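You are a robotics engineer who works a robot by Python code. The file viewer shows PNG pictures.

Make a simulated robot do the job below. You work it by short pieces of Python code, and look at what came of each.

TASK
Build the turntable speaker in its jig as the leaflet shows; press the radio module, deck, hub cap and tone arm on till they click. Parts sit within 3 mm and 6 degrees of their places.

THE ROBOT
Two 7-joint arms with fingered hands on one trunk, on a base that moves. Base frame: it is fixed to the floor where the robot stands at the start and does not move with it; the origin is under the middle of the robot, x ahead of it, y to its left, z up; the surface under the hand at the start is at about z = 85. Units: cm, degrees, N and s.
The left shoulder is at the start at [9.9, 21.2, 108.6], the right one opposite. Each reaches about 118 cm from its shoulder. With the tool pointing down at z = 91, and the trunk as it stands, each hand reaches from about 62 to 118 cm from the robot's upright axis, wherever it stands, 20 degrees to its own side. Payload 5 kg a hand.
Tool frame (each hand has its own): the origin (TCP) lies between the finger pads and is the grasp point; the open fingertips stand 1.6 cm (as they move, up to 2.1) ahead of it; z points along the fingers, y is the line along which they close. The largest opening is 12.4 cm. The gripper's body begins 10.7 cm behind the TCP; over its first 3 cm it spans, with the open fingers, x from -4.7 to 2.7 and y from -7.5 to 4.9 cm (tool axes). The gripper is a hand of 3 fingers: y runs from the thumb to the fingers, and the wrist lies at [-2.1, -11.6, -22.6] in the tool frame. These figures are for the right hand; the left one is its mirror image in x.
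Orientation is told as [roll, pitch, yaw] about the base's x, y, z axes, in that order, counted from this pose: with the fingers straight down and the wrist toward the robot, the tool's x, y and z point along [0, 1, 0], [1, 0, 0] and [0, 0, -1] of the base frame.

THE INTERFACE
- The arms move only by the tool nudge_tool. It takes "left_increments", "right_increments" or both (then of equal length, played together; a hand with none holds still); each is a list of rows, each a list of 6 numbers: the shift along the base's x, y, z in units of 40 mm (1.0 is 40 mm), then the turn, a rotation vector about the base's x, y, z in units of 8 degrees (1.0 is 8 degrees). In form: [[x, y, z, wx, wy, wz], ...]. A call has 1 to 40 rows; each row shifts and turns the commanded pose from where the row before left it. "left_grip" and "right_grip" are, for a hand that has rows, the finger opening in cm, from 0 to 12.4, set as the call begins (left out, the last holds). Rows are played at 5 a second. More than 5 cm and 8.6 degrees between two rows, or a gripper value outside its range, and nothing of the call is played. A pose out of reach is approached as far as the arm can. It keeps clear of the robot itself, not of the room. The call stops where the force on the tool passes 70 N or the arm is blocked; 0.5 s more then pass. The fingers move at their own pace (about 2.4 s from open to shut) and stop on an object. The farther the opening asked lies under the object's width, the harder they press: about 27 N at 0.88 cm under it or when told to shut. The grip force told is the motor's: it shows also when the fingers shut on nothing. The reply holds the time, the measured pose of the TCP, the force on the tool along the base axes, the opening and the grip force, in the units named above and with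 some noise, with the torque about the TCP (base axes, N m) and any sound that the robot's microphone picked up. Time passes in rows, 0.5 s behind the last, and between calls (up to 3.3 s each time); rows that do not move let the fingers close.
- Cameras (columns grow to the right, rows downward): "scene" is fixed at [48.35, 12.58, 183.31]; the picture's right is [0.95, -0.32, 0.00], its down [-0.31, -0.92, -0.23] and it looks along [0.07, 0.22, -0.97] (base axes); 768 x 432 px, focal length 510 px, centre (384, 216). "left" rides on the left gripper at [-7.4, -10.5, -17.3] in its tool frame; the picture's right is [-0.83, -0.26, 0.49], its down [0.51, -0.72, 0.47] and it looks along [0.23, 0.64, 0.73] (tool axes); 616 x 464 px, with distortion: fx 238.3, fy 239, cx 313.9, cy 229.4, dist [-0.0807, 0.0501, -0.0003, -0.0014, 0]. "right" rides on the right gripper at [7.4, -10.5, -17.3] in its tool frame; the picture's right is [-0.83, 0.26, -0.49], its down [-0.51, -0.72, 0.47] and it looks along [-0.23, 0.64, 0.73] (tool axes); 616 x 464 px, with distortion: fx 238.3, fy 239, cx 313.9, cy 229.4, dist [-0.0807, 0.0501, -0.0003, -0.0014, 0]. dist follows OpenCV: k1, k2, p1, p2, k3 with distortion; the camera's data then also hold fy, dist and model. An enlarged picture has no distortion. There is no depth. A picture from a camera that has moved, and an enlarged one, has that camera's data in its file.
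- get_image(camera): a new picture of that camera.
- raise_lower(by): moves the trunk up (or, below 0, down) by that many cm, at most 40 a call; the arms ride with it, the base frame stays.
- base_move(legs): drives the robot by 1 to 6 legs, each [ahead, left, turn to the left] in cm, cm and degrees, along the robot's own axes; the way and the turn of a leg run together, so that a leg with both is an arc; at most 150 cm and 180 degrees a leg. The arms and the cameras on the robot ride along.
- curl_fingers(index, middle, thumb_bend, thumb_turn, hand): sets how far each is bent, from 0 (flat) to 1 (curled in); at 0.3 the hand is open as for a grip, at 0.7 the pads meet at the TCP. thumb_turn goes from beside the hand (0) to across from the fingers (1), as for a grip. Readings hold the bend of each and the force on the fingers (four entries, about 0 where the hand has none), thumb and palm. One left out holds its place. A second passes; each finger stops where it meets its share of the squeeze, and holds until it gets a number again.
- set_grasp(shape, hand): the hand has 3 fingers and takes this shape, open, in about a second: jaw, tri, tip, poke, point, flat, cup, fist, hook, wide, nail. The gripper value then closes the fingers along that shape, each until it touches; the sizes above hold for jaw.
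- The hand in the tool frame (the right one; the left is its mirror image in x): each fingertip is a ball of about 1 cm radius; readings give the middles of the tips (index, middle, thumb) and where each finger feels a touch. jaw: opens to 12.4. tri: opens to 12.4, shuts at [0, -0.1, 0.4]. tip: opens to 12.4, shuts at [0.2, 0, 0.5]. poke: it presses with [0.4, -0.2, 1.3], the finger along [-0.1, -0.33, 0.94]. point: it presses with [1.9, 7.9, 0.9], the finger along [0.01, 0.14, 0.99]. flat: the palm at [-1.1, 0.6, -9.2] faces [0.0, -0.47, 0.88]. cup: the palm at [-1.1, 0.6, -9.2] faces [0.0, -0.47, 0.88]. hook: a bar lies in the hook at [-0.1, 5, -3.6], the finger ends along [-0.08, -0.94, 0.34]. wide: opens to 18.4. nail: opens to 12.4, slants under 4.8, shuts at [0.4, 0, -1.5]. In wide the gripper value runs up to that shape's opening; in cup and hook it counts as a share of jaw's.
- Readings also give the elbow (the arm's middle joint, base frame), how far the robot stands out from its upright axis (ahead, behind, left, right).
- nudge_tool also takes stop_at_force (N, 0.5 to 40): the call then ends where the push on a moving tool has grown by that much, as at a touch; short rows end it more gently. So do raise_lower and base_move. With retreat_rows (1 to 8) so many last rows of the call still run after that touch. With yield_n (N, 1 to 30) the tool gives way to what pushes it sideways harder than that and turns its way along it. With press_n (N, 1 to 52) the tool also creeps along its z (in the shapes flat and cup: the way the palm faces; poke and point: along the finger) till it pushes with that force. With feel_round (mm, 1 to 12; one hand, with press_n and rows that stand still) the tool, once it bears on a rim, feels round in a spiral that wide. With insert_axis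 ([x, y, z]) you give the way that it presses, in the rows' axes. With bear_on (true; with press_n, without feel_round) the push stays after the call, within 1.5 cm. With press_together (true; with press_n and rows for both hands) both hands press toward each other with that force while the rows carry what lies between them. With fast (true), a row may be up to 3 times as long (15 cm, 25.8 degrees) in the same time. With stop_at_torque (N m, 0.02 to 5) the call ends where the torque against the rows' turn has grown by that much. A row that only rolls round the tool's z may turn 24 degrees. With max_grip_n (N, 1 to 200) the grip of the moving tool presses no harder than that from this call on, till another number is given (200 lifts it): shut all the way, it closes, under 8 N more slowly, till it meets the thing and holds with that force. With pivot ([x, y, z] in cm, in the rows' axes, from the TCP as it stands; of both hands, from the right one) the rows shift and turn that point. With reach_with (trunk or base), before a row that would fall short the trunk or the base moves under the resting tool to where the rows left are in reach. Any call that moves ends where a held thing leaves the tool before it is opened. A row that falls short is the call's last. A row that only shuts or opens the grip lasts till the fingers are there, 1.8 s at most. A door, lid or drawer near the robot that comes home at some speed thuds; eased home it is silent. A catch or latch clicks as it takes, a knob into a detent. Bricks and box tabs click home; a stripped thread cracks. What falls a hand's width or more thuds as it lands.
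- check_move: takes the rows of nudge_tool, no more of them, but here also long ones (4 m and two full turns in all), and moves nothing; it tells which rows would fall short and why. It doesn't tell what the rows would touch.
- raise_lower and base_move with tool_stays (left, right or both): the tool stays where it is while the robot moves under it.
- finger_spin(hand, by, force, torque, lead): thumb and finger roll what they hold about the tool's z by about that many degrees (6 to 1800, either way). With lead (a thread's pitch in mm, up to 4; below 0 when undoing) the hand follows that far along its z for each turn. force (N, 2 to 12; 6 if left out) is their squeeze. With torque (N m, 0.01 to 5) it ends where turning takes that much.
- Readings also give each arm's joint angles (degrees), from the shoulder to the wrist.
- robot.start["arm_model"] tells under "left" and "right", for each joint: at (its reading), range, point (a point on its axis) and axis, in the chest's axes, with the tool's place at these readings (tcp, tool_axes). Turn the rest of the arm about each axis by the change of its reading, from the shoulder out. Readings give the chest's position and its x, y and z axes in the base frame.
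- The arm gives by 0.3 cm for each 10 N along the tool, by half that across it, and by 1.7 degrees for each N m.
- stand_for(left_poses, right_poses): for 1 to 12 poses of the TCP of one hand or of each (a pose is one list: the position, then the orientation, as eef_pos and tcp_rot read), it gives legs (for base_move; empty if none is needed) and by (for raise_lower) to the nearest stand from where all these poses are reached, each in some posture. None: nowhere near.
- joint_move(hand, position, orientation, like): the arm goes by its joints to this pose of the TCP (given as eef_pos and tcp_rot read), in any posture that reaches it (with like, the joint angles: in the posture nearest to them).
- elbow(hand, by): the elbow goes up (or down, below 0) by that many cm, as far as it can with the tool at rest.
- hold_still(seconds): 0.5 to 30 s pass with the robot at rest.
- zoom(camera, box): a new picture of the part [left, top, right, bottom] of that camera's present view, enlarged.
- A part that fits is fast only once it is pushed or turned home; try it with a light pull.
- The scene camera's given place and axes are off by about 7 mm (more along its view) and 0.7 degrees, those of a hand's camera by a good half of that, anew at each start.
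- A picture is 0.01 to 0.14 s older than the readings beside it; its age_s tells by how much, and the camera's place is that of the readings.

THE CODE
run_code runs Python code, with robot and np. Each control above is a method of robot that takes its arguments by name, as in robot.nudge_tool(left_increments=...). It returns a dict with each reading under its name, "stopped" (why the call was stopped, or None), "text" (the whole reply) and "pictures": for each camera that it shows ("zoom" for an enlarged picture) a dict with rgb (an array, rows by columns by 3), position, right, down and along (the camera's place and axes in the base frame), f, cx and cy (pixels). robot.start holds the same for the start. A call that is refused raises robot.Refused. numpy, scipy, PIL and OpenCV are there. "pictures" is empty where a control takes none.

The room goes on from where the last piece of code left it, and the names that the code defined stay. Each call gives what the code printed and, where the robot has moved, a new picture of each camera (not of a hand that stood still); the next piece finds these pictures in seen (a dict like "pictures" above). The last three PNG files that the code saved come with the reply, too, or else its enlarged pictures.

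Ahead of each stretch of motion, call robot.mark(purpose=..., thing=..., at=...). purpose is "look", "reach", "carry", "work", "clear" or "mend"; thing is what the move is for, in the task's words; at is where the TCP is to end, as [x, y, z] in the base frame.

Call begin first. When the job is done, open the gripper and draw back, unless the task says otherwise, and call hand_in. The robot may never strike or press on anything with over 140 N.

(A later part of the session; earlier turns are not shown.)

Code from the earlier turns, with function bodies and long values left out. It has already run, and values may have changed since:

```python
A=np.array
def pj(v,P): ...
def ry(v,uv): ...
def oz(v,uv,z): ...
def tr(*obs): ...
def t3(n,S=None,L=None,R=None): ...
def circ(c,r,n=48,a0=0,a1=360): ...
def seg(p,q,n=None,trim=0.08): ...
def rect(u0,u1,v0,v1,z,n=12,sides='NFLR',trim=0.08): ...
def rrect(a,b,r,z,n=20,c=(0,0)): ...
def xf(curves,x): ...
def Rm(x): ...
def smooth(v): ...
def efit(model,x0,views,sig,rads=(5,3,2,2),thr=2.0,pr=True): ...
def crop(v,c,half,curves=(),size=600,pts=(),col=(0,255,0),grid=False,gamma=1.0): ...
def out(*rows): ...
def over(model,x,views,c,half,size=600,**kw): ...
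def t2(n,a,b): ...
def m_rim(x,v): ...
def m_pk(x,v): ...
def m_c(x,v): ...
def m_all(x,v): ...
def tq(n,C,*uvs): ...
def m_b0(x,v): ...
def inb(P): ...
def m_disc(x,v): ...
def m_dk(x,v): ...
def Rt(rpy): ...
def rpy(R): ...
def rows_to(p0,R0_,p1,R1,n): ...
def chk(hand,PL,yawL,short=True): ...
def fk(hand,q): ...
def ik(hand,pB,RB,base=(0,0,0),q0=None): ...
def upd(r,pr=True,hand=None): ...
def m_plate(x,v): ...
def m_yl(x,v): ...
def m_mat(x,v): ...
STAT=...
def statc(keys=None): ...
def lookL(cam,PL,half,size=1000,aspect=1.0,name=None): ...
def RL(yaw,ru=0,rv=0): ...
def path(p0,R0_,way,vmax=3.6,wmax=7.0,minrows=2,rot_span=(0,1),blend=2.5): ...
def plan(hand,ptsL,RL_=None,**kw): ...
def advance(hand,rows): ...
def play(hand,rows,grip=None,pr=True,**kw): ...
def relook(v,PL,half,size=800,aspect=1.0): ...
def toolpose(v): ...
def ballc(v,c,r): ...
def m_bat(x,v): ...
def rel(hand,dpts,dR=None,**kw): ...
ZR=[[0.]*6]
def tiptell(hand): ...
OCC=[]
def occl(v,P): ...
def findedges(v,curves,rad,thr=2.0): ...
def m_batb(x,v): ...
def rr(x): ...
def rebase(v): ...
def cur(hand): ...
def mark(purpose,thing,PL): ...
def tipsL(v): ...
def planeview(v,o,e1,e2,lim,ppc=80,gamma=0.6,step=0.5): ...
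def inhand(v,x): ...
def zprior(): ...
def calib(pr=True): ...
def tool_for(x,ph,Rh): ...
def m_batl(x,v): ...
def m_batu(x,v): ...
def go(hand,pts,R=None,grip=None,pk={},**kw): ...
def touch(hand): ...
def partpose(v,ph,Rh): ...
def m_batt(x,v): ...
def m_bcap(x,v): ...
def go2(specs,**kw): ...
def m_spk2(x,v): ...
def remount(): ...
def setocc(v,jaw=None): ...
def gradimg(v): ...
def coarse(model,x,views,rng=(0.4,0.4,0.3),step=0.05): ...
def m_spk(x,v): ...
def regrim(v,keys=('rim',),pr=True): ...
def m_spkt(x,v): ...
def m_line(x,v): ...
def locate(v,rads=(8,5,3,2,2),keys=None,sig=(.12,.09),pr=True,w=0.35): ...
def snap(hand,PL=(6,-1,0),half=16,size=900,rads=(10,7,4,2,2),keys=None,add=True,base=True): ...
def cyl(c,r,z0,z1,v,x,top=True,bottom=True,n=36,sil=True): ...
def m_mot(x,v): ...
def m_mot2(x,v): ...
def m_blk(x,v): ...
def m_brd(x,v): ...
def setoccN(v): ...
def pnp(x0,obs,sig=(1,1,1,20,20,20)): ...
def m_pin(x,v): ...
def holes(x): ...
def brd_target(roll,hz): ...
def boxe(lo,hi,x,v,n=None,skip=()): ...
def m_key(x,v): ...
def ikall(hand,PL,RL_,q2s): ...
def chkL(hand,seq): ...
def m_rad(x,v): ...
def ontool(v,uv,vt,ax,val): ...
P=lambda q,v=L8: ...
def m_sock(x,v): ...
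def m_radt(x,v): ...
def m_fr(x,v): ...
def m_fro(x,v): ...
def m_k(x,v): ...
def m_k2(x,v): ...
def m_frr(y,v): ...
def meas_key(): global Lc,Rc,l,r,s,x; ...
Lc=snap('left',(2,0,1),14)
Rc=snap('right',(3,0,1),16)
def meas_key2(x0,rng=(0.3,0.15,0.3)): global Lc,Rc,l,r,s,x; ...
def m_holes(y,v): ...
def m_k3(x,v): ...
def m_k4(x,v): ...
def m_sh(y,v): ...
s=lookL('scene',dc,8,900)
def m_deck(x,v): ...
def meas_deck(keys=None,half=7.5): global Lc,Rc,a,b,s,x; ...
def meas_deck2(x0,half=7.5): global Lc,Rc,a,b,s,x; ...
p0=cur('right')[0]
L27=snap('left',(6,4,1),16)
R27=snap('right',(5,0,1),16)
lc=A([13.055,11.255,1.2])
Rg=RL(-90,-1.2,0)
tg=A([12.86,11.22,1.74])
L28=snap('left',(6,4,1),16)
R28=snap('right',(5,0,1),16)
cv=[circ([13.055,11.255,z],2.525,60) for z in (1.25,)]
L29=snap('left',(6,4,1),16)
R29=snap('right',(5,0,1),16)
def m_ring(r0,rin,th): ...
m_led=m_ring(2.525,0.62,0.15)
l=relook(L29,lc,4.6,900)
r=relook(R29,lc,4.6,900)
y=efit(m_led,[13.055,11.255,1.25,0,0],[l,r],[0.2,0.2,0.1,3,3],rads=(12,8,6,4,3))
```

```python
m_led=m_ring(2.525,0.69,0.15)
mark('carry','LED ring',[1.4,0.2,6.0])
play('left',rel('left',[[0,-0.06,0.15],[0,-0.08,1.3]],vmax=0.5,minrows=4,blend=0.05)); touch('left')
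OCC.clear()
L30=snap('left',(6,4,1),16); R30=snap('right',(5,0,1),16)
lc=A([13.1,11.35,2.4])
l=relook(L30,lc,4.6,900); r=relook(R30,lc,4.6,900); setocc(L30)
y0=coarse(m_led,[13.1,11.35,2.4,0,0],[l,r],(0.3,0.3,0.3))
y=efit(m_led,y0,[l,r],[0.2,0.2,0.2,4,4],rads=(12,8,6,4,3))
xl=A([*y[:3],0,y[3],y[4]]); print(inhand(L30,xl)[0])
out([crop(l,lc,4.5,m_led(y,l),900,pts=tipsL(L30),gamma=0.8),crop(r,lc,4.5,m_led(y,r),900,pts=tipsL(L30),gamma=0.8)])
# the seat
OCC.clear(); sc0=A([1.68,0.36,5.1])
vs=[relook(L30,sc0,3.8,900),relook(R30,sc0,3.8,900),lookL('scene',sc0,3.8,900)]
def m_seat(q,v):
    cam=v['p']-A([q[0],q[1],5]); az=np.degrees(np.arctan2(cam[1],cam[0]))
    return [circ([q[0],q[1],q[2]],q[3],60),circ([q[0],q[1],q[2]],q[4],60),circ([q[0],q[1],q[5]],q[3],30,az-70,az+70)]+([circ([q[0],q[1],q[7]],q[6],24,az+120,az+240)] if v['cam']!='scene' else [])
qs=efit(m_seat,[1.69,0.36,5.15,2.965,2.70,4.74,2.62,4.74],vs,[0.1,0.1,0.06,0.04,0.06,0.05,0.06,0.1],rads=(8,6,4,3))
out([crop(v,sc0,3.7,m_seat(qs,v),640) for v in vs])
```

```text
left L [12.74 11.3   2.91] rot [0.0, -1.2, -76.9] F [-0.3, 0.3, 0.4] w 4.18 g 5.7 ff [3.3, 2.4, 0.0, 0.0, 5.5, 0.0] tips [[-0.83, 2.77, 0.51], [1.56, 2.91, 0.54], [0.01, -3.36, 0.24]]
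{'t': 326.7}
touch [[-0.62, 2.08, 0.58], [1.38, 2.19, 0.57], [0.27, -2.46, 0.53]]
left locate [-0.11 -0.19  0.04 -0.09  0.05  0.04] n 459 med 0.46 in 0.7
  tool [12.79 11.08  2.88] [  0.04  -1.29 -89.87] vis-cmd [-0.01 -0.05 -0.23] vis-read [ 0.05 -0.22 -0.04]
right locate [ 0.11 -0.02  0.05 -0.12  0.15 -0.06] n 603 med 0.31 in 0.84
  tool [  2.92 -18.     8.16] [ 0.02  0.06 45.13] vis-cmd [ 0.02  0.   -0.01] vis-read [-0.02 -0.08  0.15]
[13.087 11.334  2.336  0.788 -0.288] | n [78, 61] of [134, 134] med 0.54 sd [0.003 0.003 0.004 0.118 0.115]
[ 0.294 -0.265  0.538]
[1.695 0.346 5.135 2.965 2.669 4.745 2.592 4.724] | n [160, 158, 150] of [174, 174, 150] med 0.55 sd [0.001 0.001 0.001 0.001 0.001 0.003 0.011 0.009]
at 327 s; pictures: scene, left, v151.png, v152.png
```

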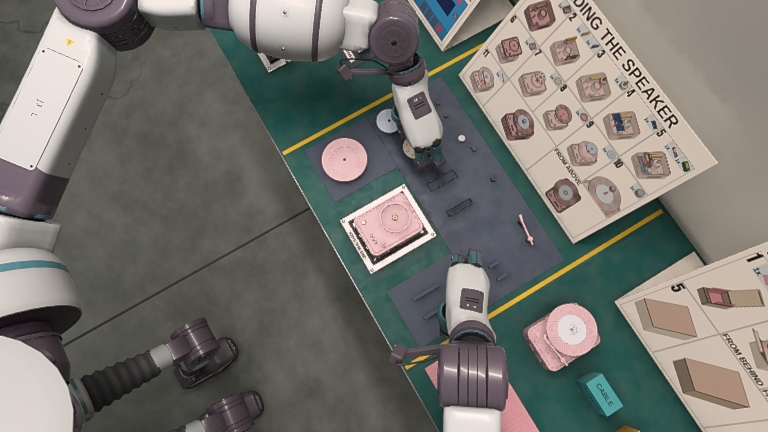

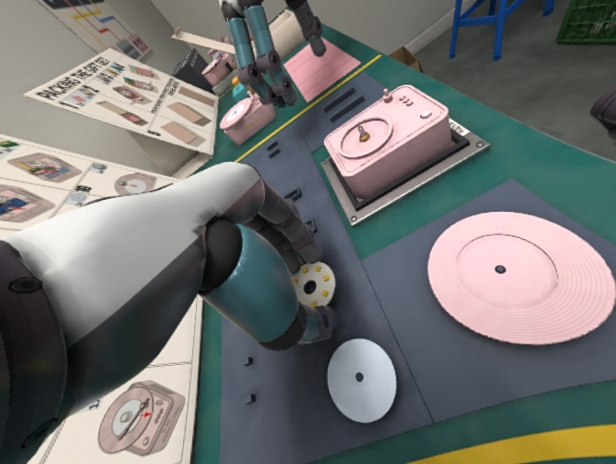

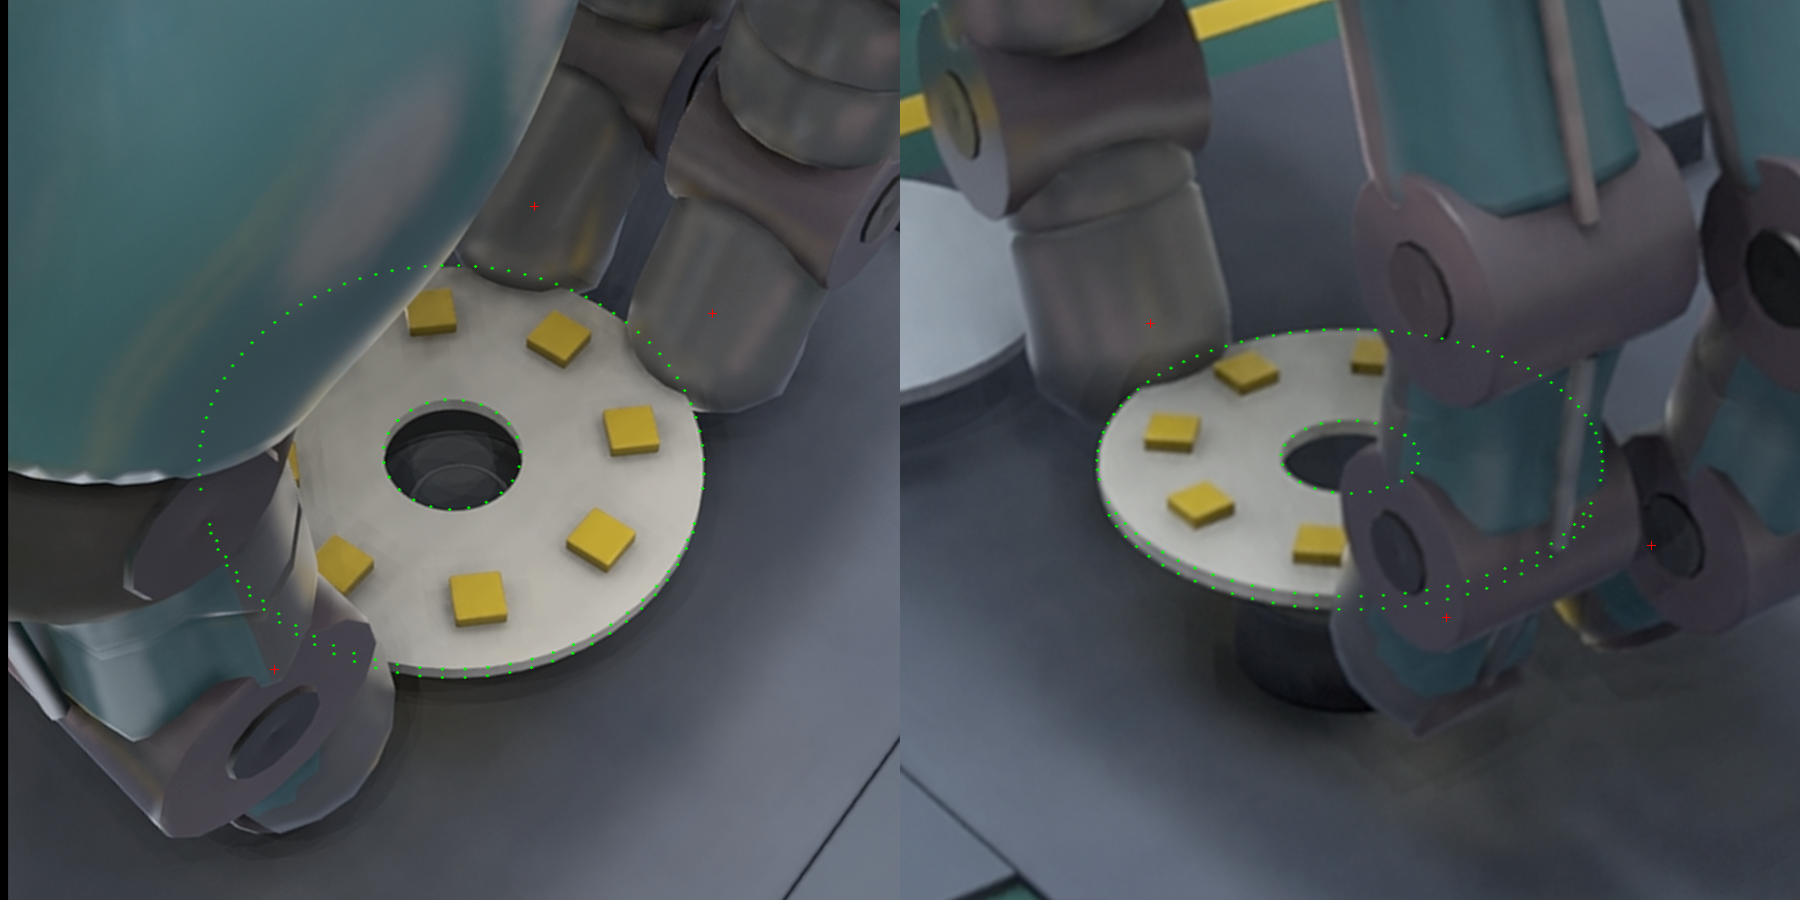

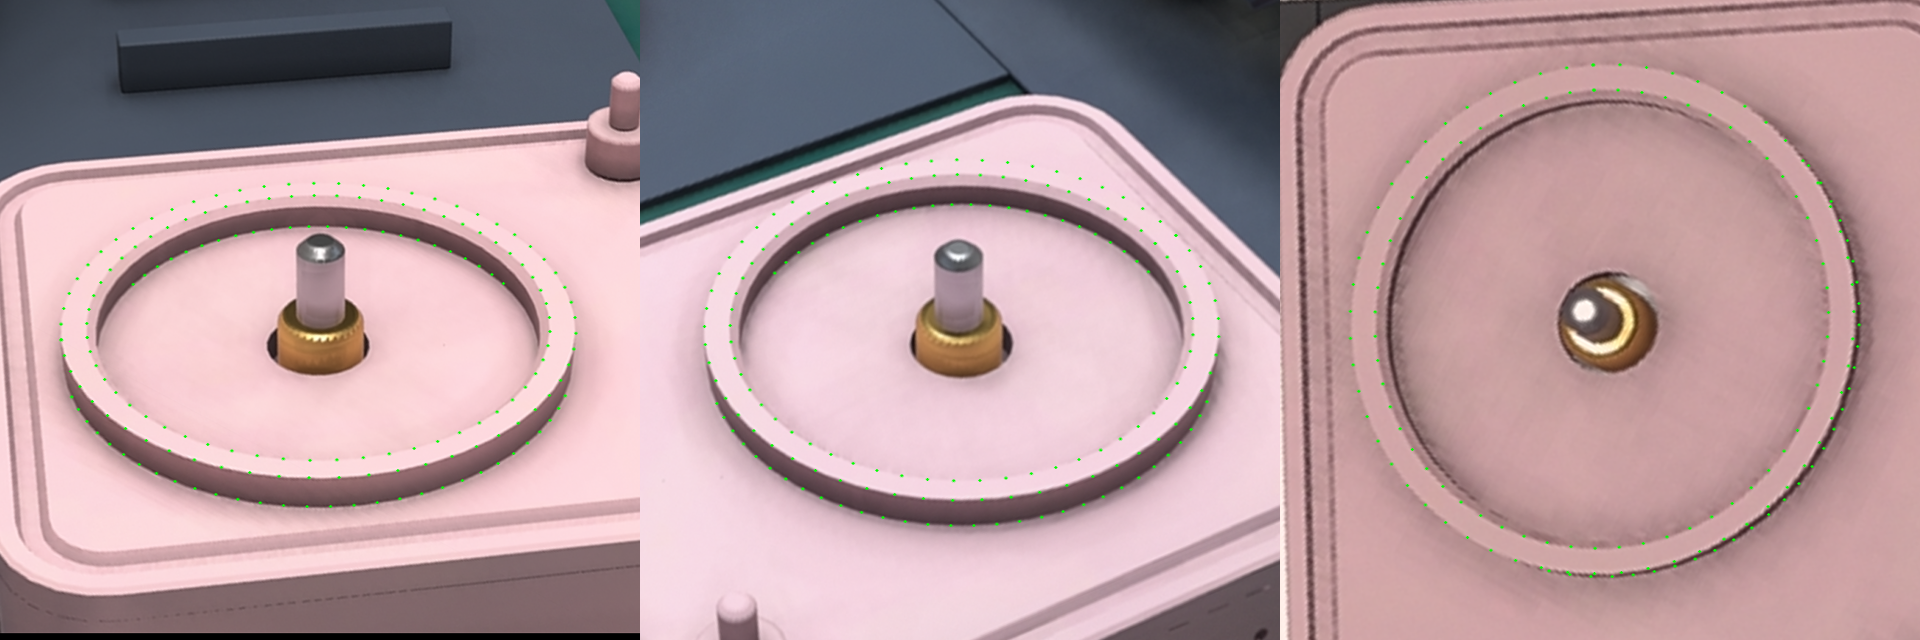

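```python
ph,Rh=inhand(L30,xl)
xt=A([qs[0],qs[1]+0.1,6.75,0,0,0]); tg,Rg=tool_for(xt,ph,Rh); print(tg,rpy(Rg))
p0=cur('left')[0]
mark('carry','LED ring',tg-[0,0,0.6])
go('left',[p0+[-0.8,-0.6,5.0],tg+[2.5,2.5,1.7],tg+[0,0,1.3],tg],Rg,pk=dict(vmax=2.0,minrows=12,blend=2.0)); touch('left')
play('left',rel('left',[[0,0,-0.35]],minrows=3),grip=0,max_grip_n=2.5); touch('left')
def meas_disc(m,half=4.4,extra=None,keys=None,thr=2.0,rng=(0.25,0.25,0.25)):
    global l,r,s,y,xl,Lc,Rc
    OCC.clear()
    Lc=snap('left',(4,2,2),16,keys=keys); Rc=snap('right',(4,0,2),16,keys=keys)
    x=partpose(Lc,ph,Rh); print('pred',x.round(3)); lc=A([1.69,0.35,x[2]-0.4])
    l=relook(Lc,lc,half+0.1,900); r=relook(Rc,lc,half+0.1,900); s=lookL('scene',lc,half+0.1,900); setocc(Lc)
    y0=coarse(m,[x[0],x[1],x[2],x[4],x[5]],[l,r],rng,0.04)
    y=efit(m,y0,[l,r,s],[0.2,0.2,0.2,4,4],rads=(10,8,6,4,3),thr=thr); xl=A([*y[:3],0,y[3],y[4]]); print('inhand',inhand(Lc,xl)[0])
    ex=lambda v:(extra(v) if extra else [])
    out([crop(l,lc,half,m(y,l)+ex(l),900,gamma=0.9),crop(r,lc,half,m(y,r)+ex(r),900,gamma=0.9)],[crop(s,lc,half,m(y,s)+ex(s),800)])
meas_disc(m_led,extra=lambda v:m_seat(qs,v)[:1])
```

```text
[1.405 0.2   7.298] [ -0.253  -2.075 -89.862]
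left L [1.47 0.28 7.21] rot [-0.6, -1.9, -77.1] F [-0.5, 0.0, 0.1] w 4.13 g 6.3 ff [3.1, 2.6, 0.0, 0.0, 5.5, 0.0] tips [[-0.83, 2.77, 0.51], [1.56, 2.91, 0.54], [0.1, -3.39, 0.3]]
{'t': 329.9}
touch [[-0.61, 2.15, 0.63], [1.37, 2.12, 0.53], [0.34, -2.52, 0.56]]
left L [1.46 0.34 6.92] rot [-0.6, -1.9, -77.1] F [-0.1, -0.5, 0.0] w 3.95 g 2.7 ff [1.9, 1.6, 0.0, 0.1, 3.3, 0.0] tips [[-0.83, 2.77, 0.51], [1.47, 2.91, 0.52], [0.01, -3.48, 0.53]]
{'t': 330.9}
touch [[-0.61, 2.12, 0.66], [1.34, 2.08, 0.74], [0.29, -2.64, 0.64]]
left locate [-0.05 -0.08  0.13 -0.03  0.03 -0.06] n 384 med 0.39 in 0.86
  tool [1.5  0.26 6.91] [ -0.58  -1.87 -90.15] vis-cmd [ 0.09  0.06 -0.03] vis-read [ 0.04 -0.08 -0.01]
right locate [ 0.13 -0.02  0.04 -0.12  0.17 -0.05] n 534 med 0.33 in 0.81
  tool [  2.94 -18.02   8.14] [ 0.04  0.07 45.13] vis-cmd [ 0.02 -0.02 -0.02] vis-read [-0.02 -0.08  0.15]
pred [ 1.785  0.508  6.366 -0.298  0.207  0.325]
[ 1.774  0.525  6.258 -0.169  0.201] | n [80, 48, 30] of [134, 134, 134] med 0.5 sd [0.002 0.002 0.004 0.096 0.146]
inhand [ 0.284 -0.285  0.645]
at 331 s; pictures: scene, left, v153.png, v154.png
```

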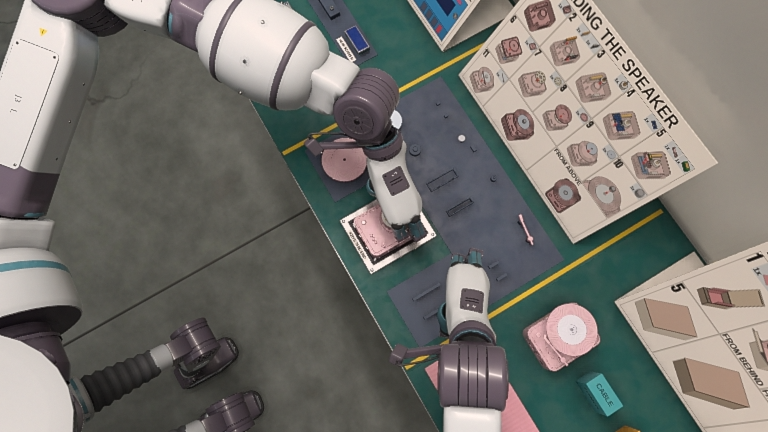

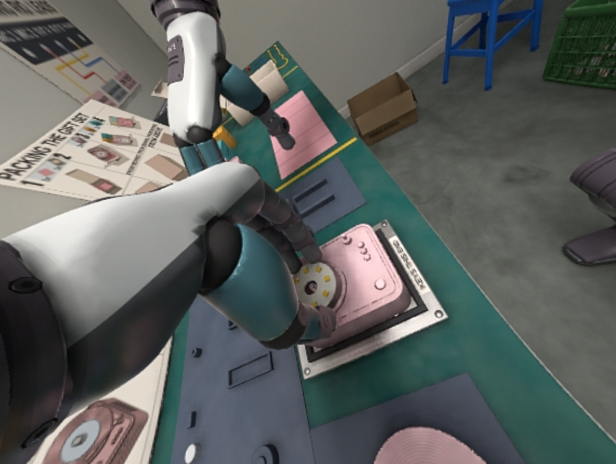

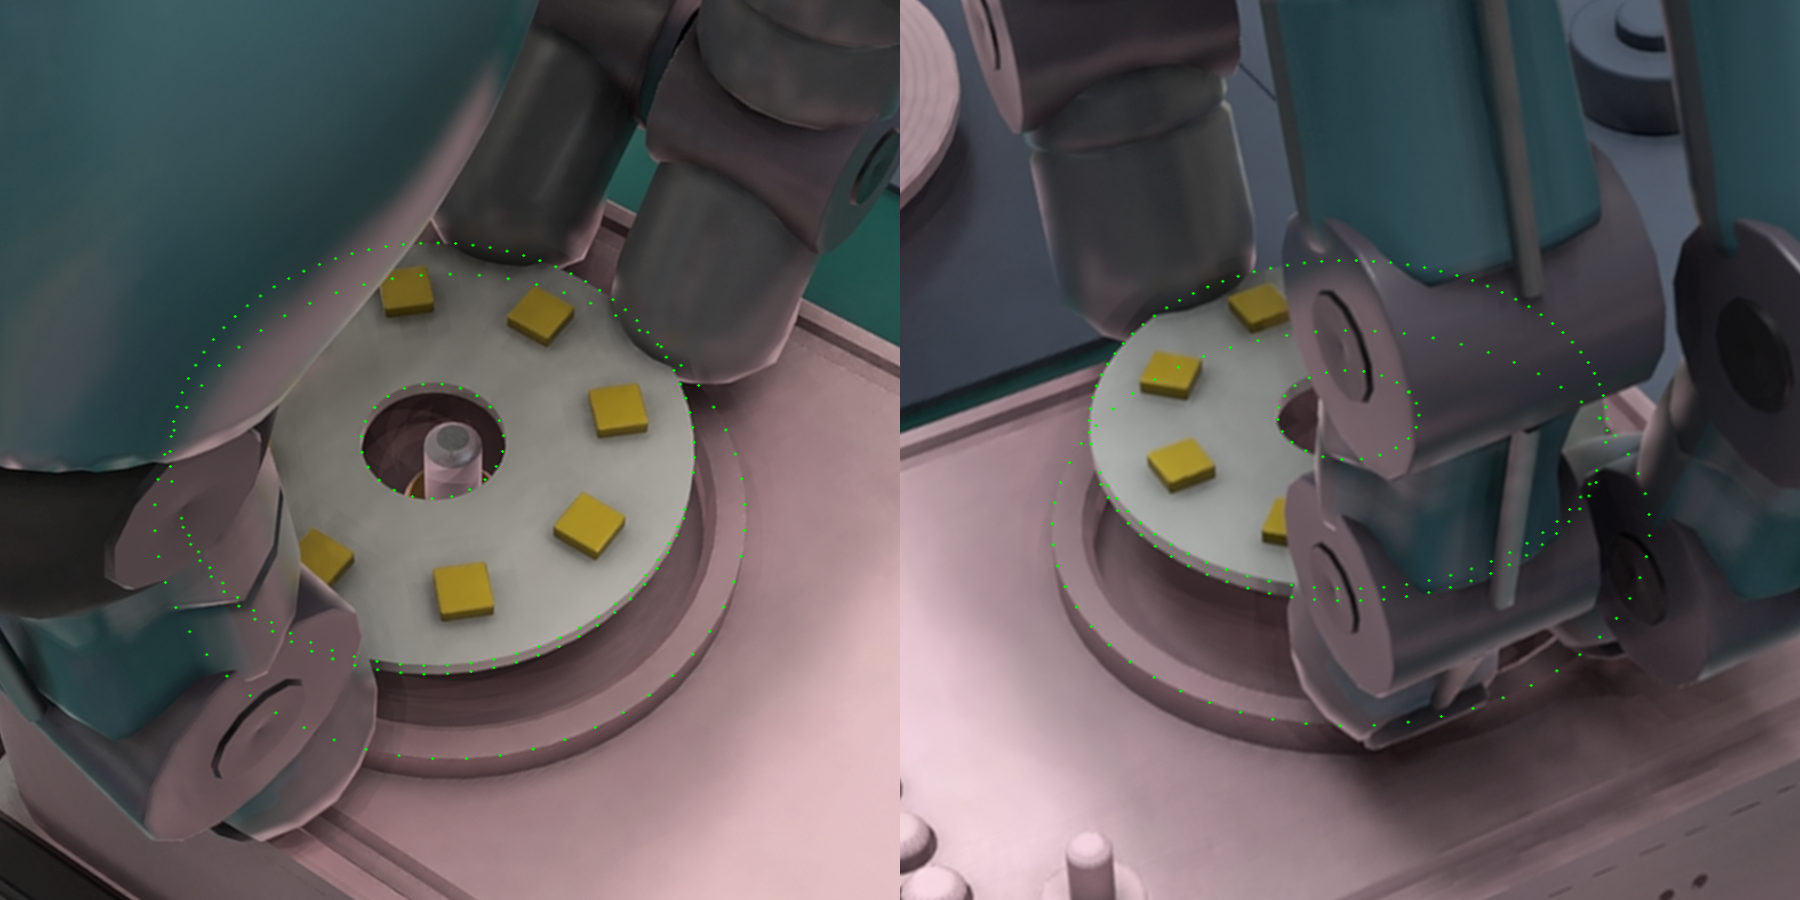

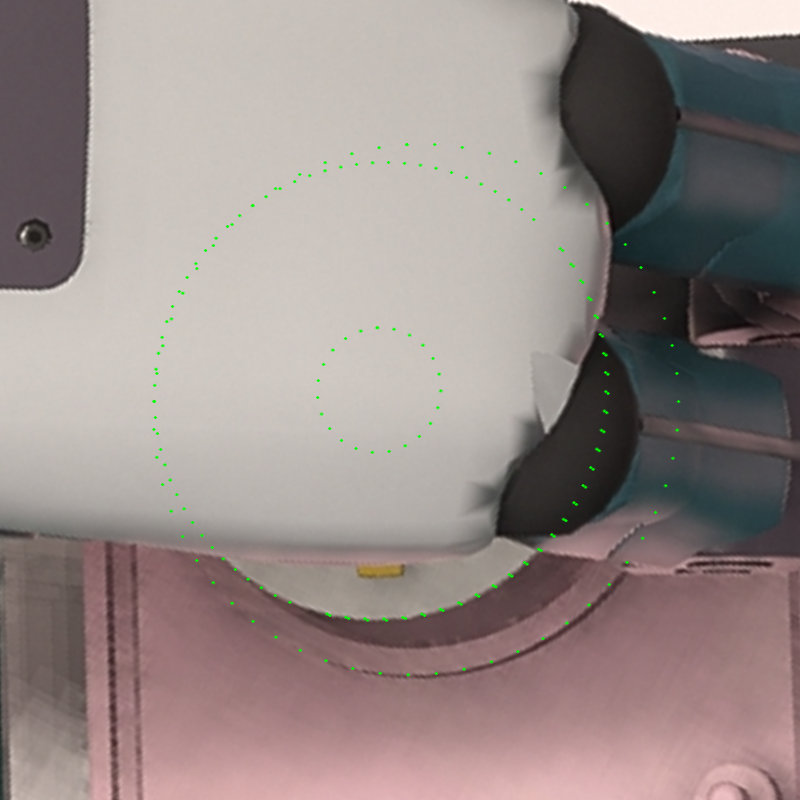

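```python
ph,Rh=inhand(Lc,xl)
play('left',rel('left',[[-0.075,-0.16,-0.22]],minrows=3),stop_at_force=2.5); touch('left')
meas_disc(m_led,extra=lambda v:m_seat(qs,v)[:1])
```

```text
left L [1.3  0.25 6.7 ] rot [-0.6, -1.9, -77.1] F [0.2, 0.5, 0.0] w 4.08 g 2.4 ff [1.8, 1.7, 0.0, 0.0, 3.0, 0.0] tips [[-0.83, 2.77, 0.51], [1.47, 2.91, 0.52], [-0.06, -3.45, 0.42]]
{'t': 331.9}
touch [[-0.65, 2.07, 0.71], [1.31, 2.09, 0.69], [0.18, -2.62, 0.52]]
left locate [-0.13 -0.06  0.08 -0.   -0.02 -0.01] n 378 med 0.31 in 0.83
  tool [1.38 0.09 6.8 ] [ -0.61  -1.88 -90.21] vis-cmd [-0.04 -0.01  0.11] vis-read [ 0.08 -0.16  0.1 ]
right locate [ 0.12 -0.01  0.04 -0.12  0.17 -0.06] n 518 med 0.36 in 0.81
  tool [  2.94 -18.02   8.14] [ 0.03  0.07 45.13] vis-cmd [-0.    0.01  0.  ] vis-read [-0.02 -0.08  0.14]
pred [ 1.656  0.352  6.143 -0.065 -0.179  0.235]
[1.658 0.359 6.165 0.656 0.186] | n [82, 45, 28] of [134, 134, 134] med 0.54 sd [0.002 0.002 0.004 0.1   0.154]
inhand [ 0.285 -0.291  0.623]
at 332 s; pictures: scene, v155.png, v156.png
```

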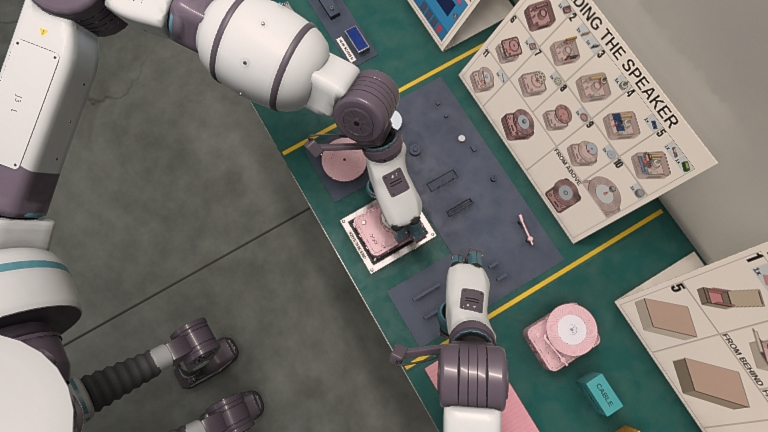

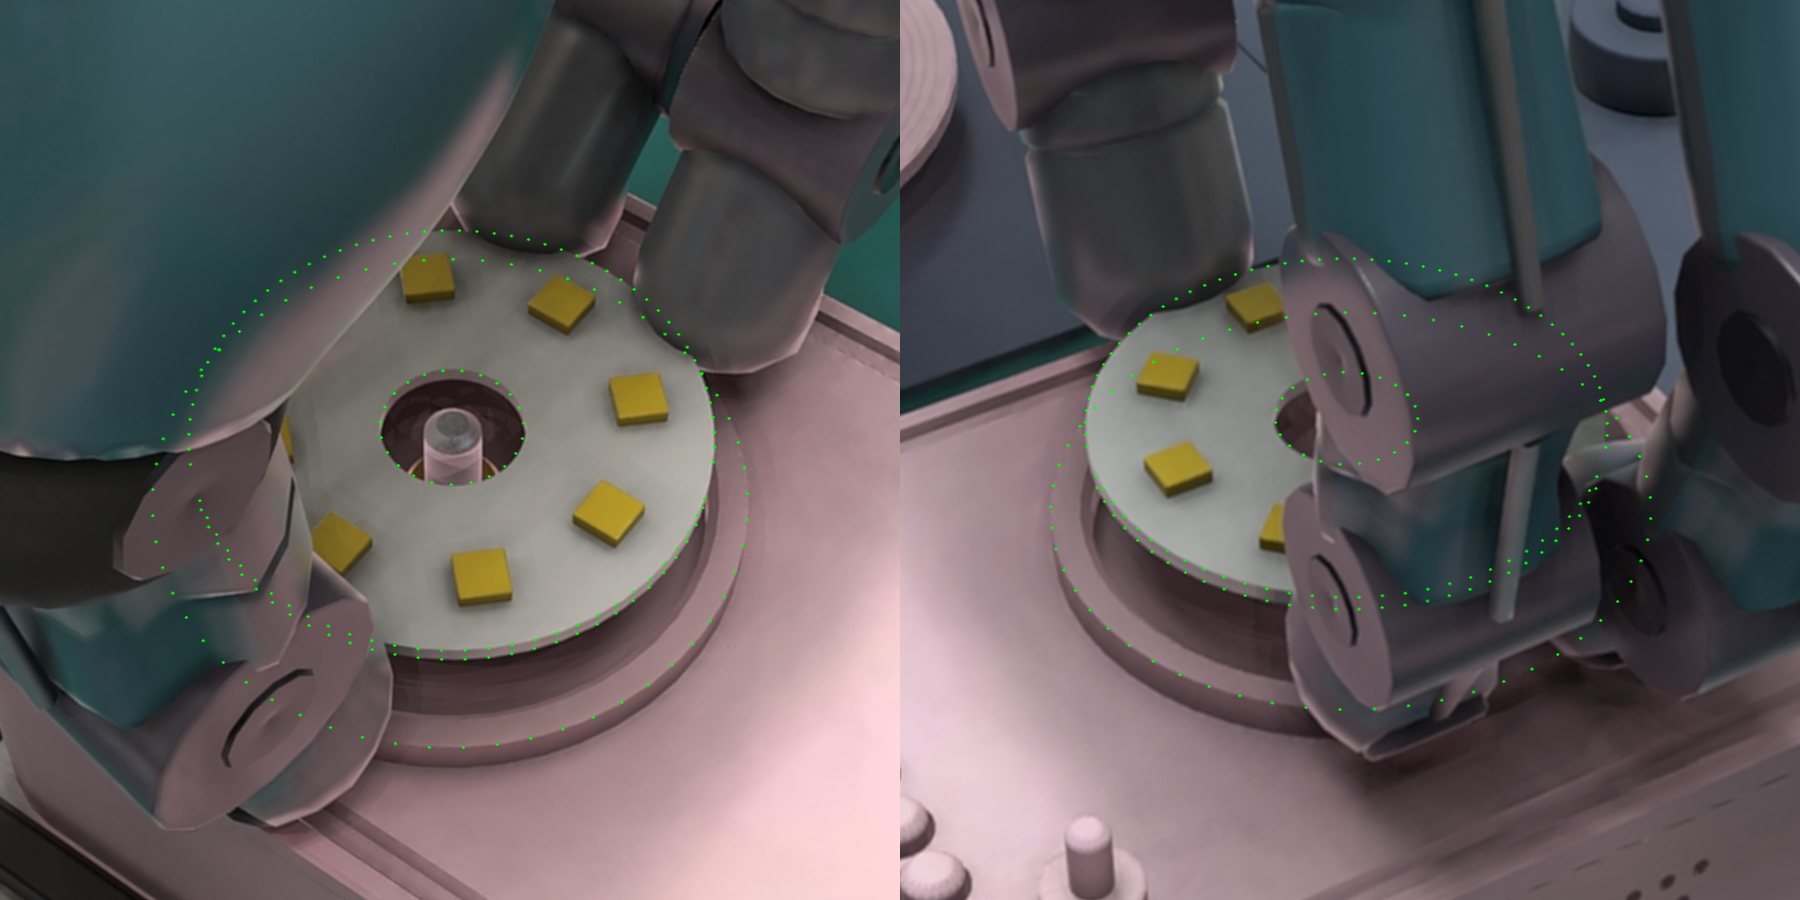

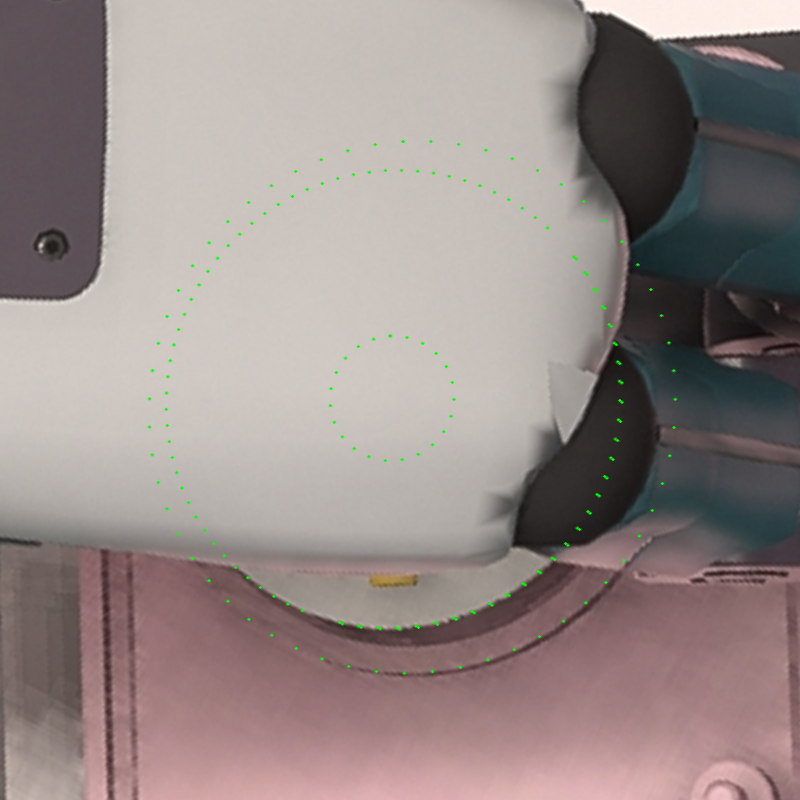

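```python
mark('clear','LED ring',cur('left')[0]+[0,0,2.5])
play('left',ZR*2,grip=5.3); touch('left')
OCC.clear()
Lc=snap('left',(4,2,2),16); Rc=snap('right',(4,0,2),16)
lc=A([1.69,0.35,5.0]); l=relook(Lc,lc,4.2,900); r=relook(Rc,lc,4.2,900)
y=A([1.69,0.35,4.89,0,0])
out([crop(l,lc,4.1,m_led(y,l),900,gamma=0.9),crop(r,lc,4.1,m_led(y,r),900,gamma=0.9)])
```

```text
left L [1.31 0.25 6.71] rot [-0.6, -1.9, -77.1] F [0.1, -0.7, -0.7] w 5.11 g 0.1 ff [0.1, 0.0, 0.1, 0.0, 0.0, 0.0] tips [[-0.79, 3.65, 0.46], [1.43, 3.62, 0.42], [0.01, -3.73, 0.43]]
{'t': 333.3}
touch None
left locate [-0.14 -0.07  0.08  0.01 -0.02 -0.01] n 361 med 0.27 in 0.86
  tool [1.39 0.09 6.81] [ -0.6   -1.88 -90.2 ] vis-cmd [ 0.01 -0.    0.01] vis-read [ 0.07 -0.17  0.1 ]
right locate [ 0.12 -0.01  0.04 -0.12  0.17 -0.06] n 517 med 0.35 in 0.82
  tool [  2.94 -18.02   8.14] [ 0.03  0.08 45.13] vis-cmd [-0. -0. -0.] vis-read [-0.02 -0.08  0.15]
at 333 s; pictures: scene, left, v157.png
```

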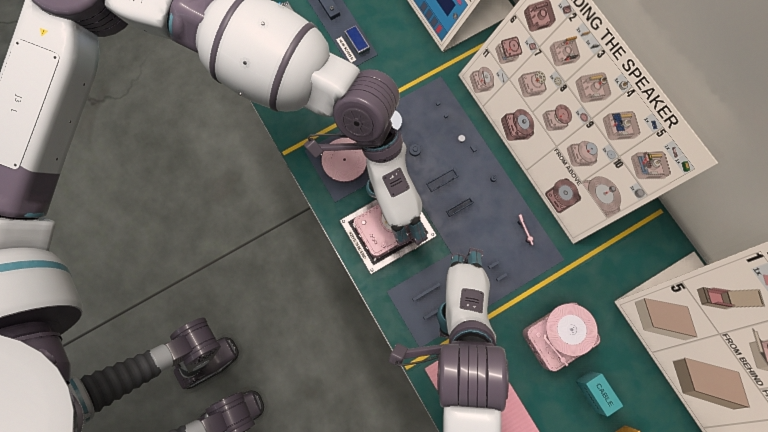

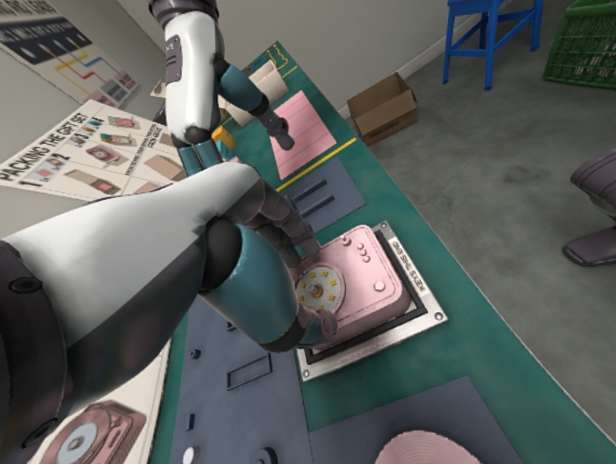

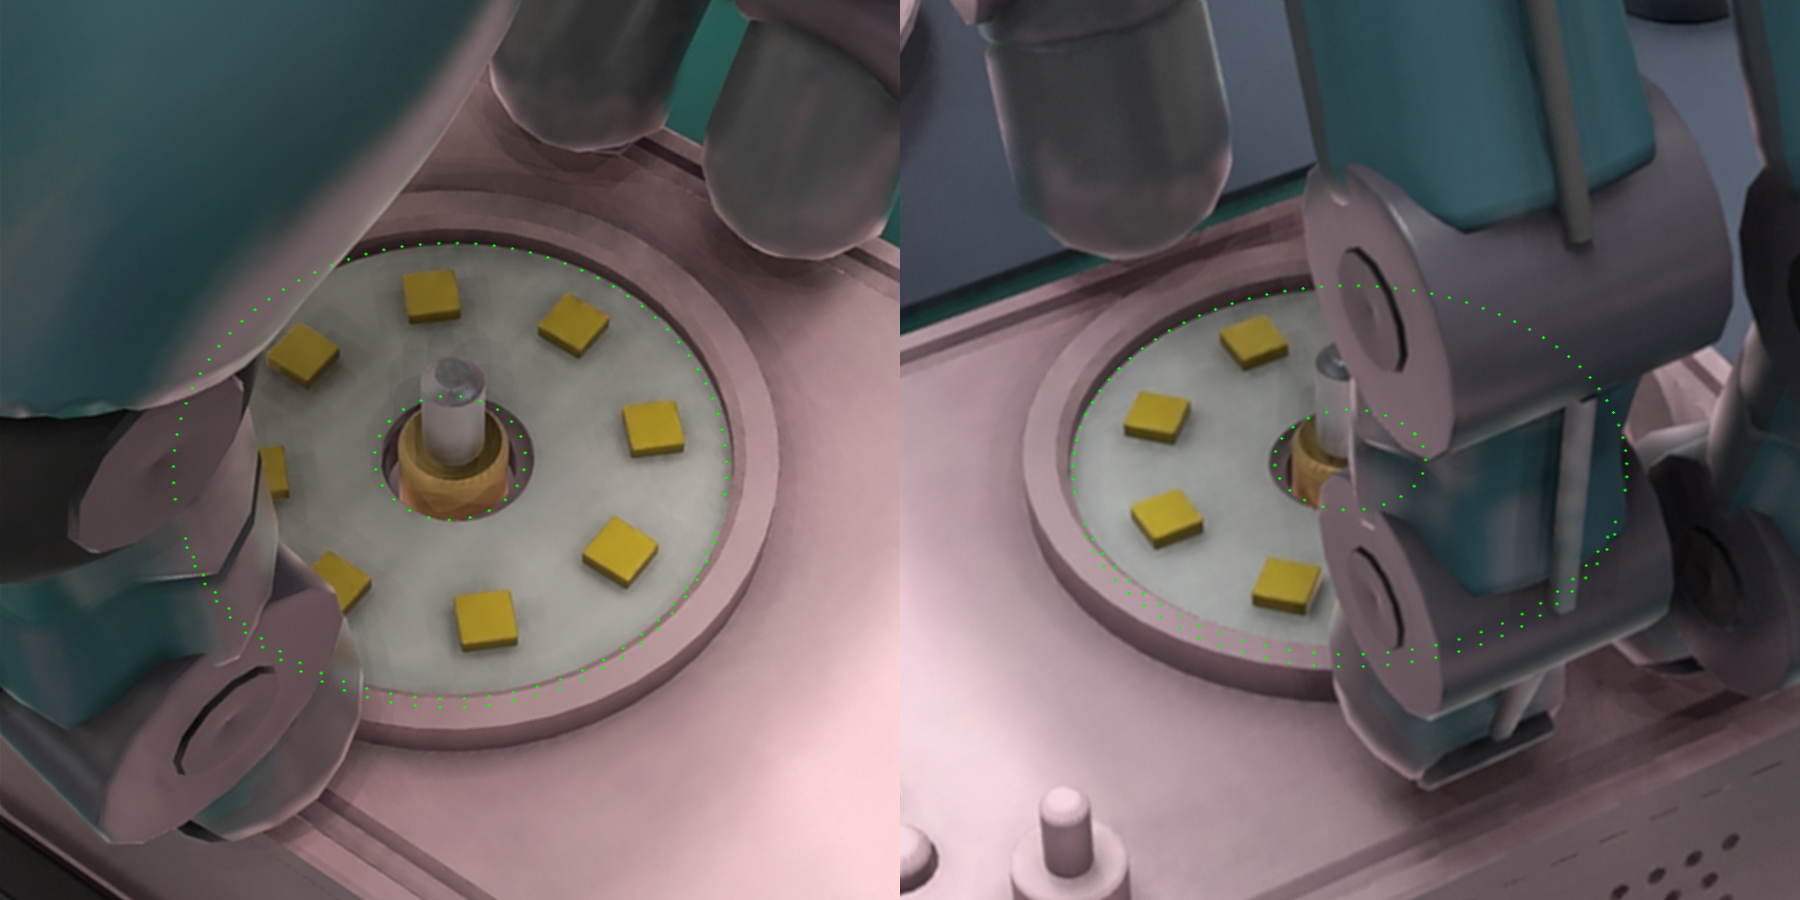

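```python
p0=cur('left')[0]
Rg=RL(-90,-0.6,0); tg=A([-0.82,16.33,1.85])
mark('reach','platter',tg)
go('left',[p0+[0,0,2.4],[0,10,9.0],tg+[0,-0.3,5.0],tg+[0,0,1.7]],Rg,grip=10.0,pk=dict(vmax=2.6,minrows=10,blend=2.2))
OCC.clear()
L31=snap('left',(2,6,1),16); R31=snap('right',(3,4,1),16)
lc=A([-0.522,16.576,1.3])
l=relook(L31,lc,6,1000); r=relook(R31,lc,6,1000); setocc(L31)
def m_pl0(q,v):
    cam=v['p']-A([q[0],q[1],1.3]); az=np.degrees(np.arctan2(cam[1],cam[0]))
    return [circ([q[0],q[1],q[2]],q[3],50,az+80,az+280),circ([q[0],q[1],q[4]],q[3],30,az-70,az+70),circ([q[0],q[1],q[5]],q[6],40),circ([q[0],q[1],q[7]],q[8],20,az+120,az+240)]
qp=efit(m_pl0,[-0.522,16.576,1.42,4.604,1.1,1.46,2.67,1.3,2.66],[l,r],[0.1,0.1,0.06,0.03,0.1,0.06,0.05,0.08,0.03],rads=(8,6,4,3))
le=relook(R31,[-2.5,12.5,1.3],2.0,800); lh=relook(L31,[-1.8,16.576,1.3],2.2,800)
out([crop(l,lc,5.9,m_pl0(qp,l),900,gamma=1.1),crop(r,lc,5.9,m_pl0(qp,r),900,gamma=1.1)],[crop(le,[-2.5,12.5,1.3],1.9,m_pl0(qp,r),800),crop(lh,[-1.8,16.576,1.3],2.1,m_pl0(qp,l),800)])
print(L31['tips'])
```

```text
left L [-0.94 16.51  3.41] rot [0.2, -0.7, -77.0] F [0.1, 0.0, -0.5] w 10.02 g 0.1 ff [0.0, 0.1, 0.0, 0.0, 0.0, 0.0] tips [[-0.92, 6.01, 0.51], [1.53, 6.04, 0.51], [0.04, -6.07, 0.41]]
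{'t': 335.9}
left locate [-0.05 -0.21 -0.16 -0.05  0.01  0.01] n 380 med 0.39 in 0.78
  tool [-0.76 16.33  3.44] [  0.06  -0.74 -90.1 ] vis-cmd [ 0.06  0.   -0.11] vis-read [ 0.18 -0.18  0.02]
right locate [ 0.12 -0.03  0.03 -0.1   0.16 -0.04] n 585 med 0.35 in 0.82
  tool [  2.95 -18.     8.13] [ 0.04  0.06 45.15] vis-cmd [ 0.02  0.01 -0.01] vis-read [-0.01 -0.09  0.14]
[-0.541 16.587  1.422  4.583  1.146  1.45   2.66   1.303  2.665] | n [92, 53] of [140, 140] med 0.26 sd [0.003 0.002 0.007 0.005 0.008 0.005 0.003 0.019 0.016]
[[-0.92  6.01  0.51]
 [ 1.53  6.04  0.51]
 [ 0.04 -6.07  0.41]]
at 336 s; pictures: scene, left, v158.png, v159.png
```

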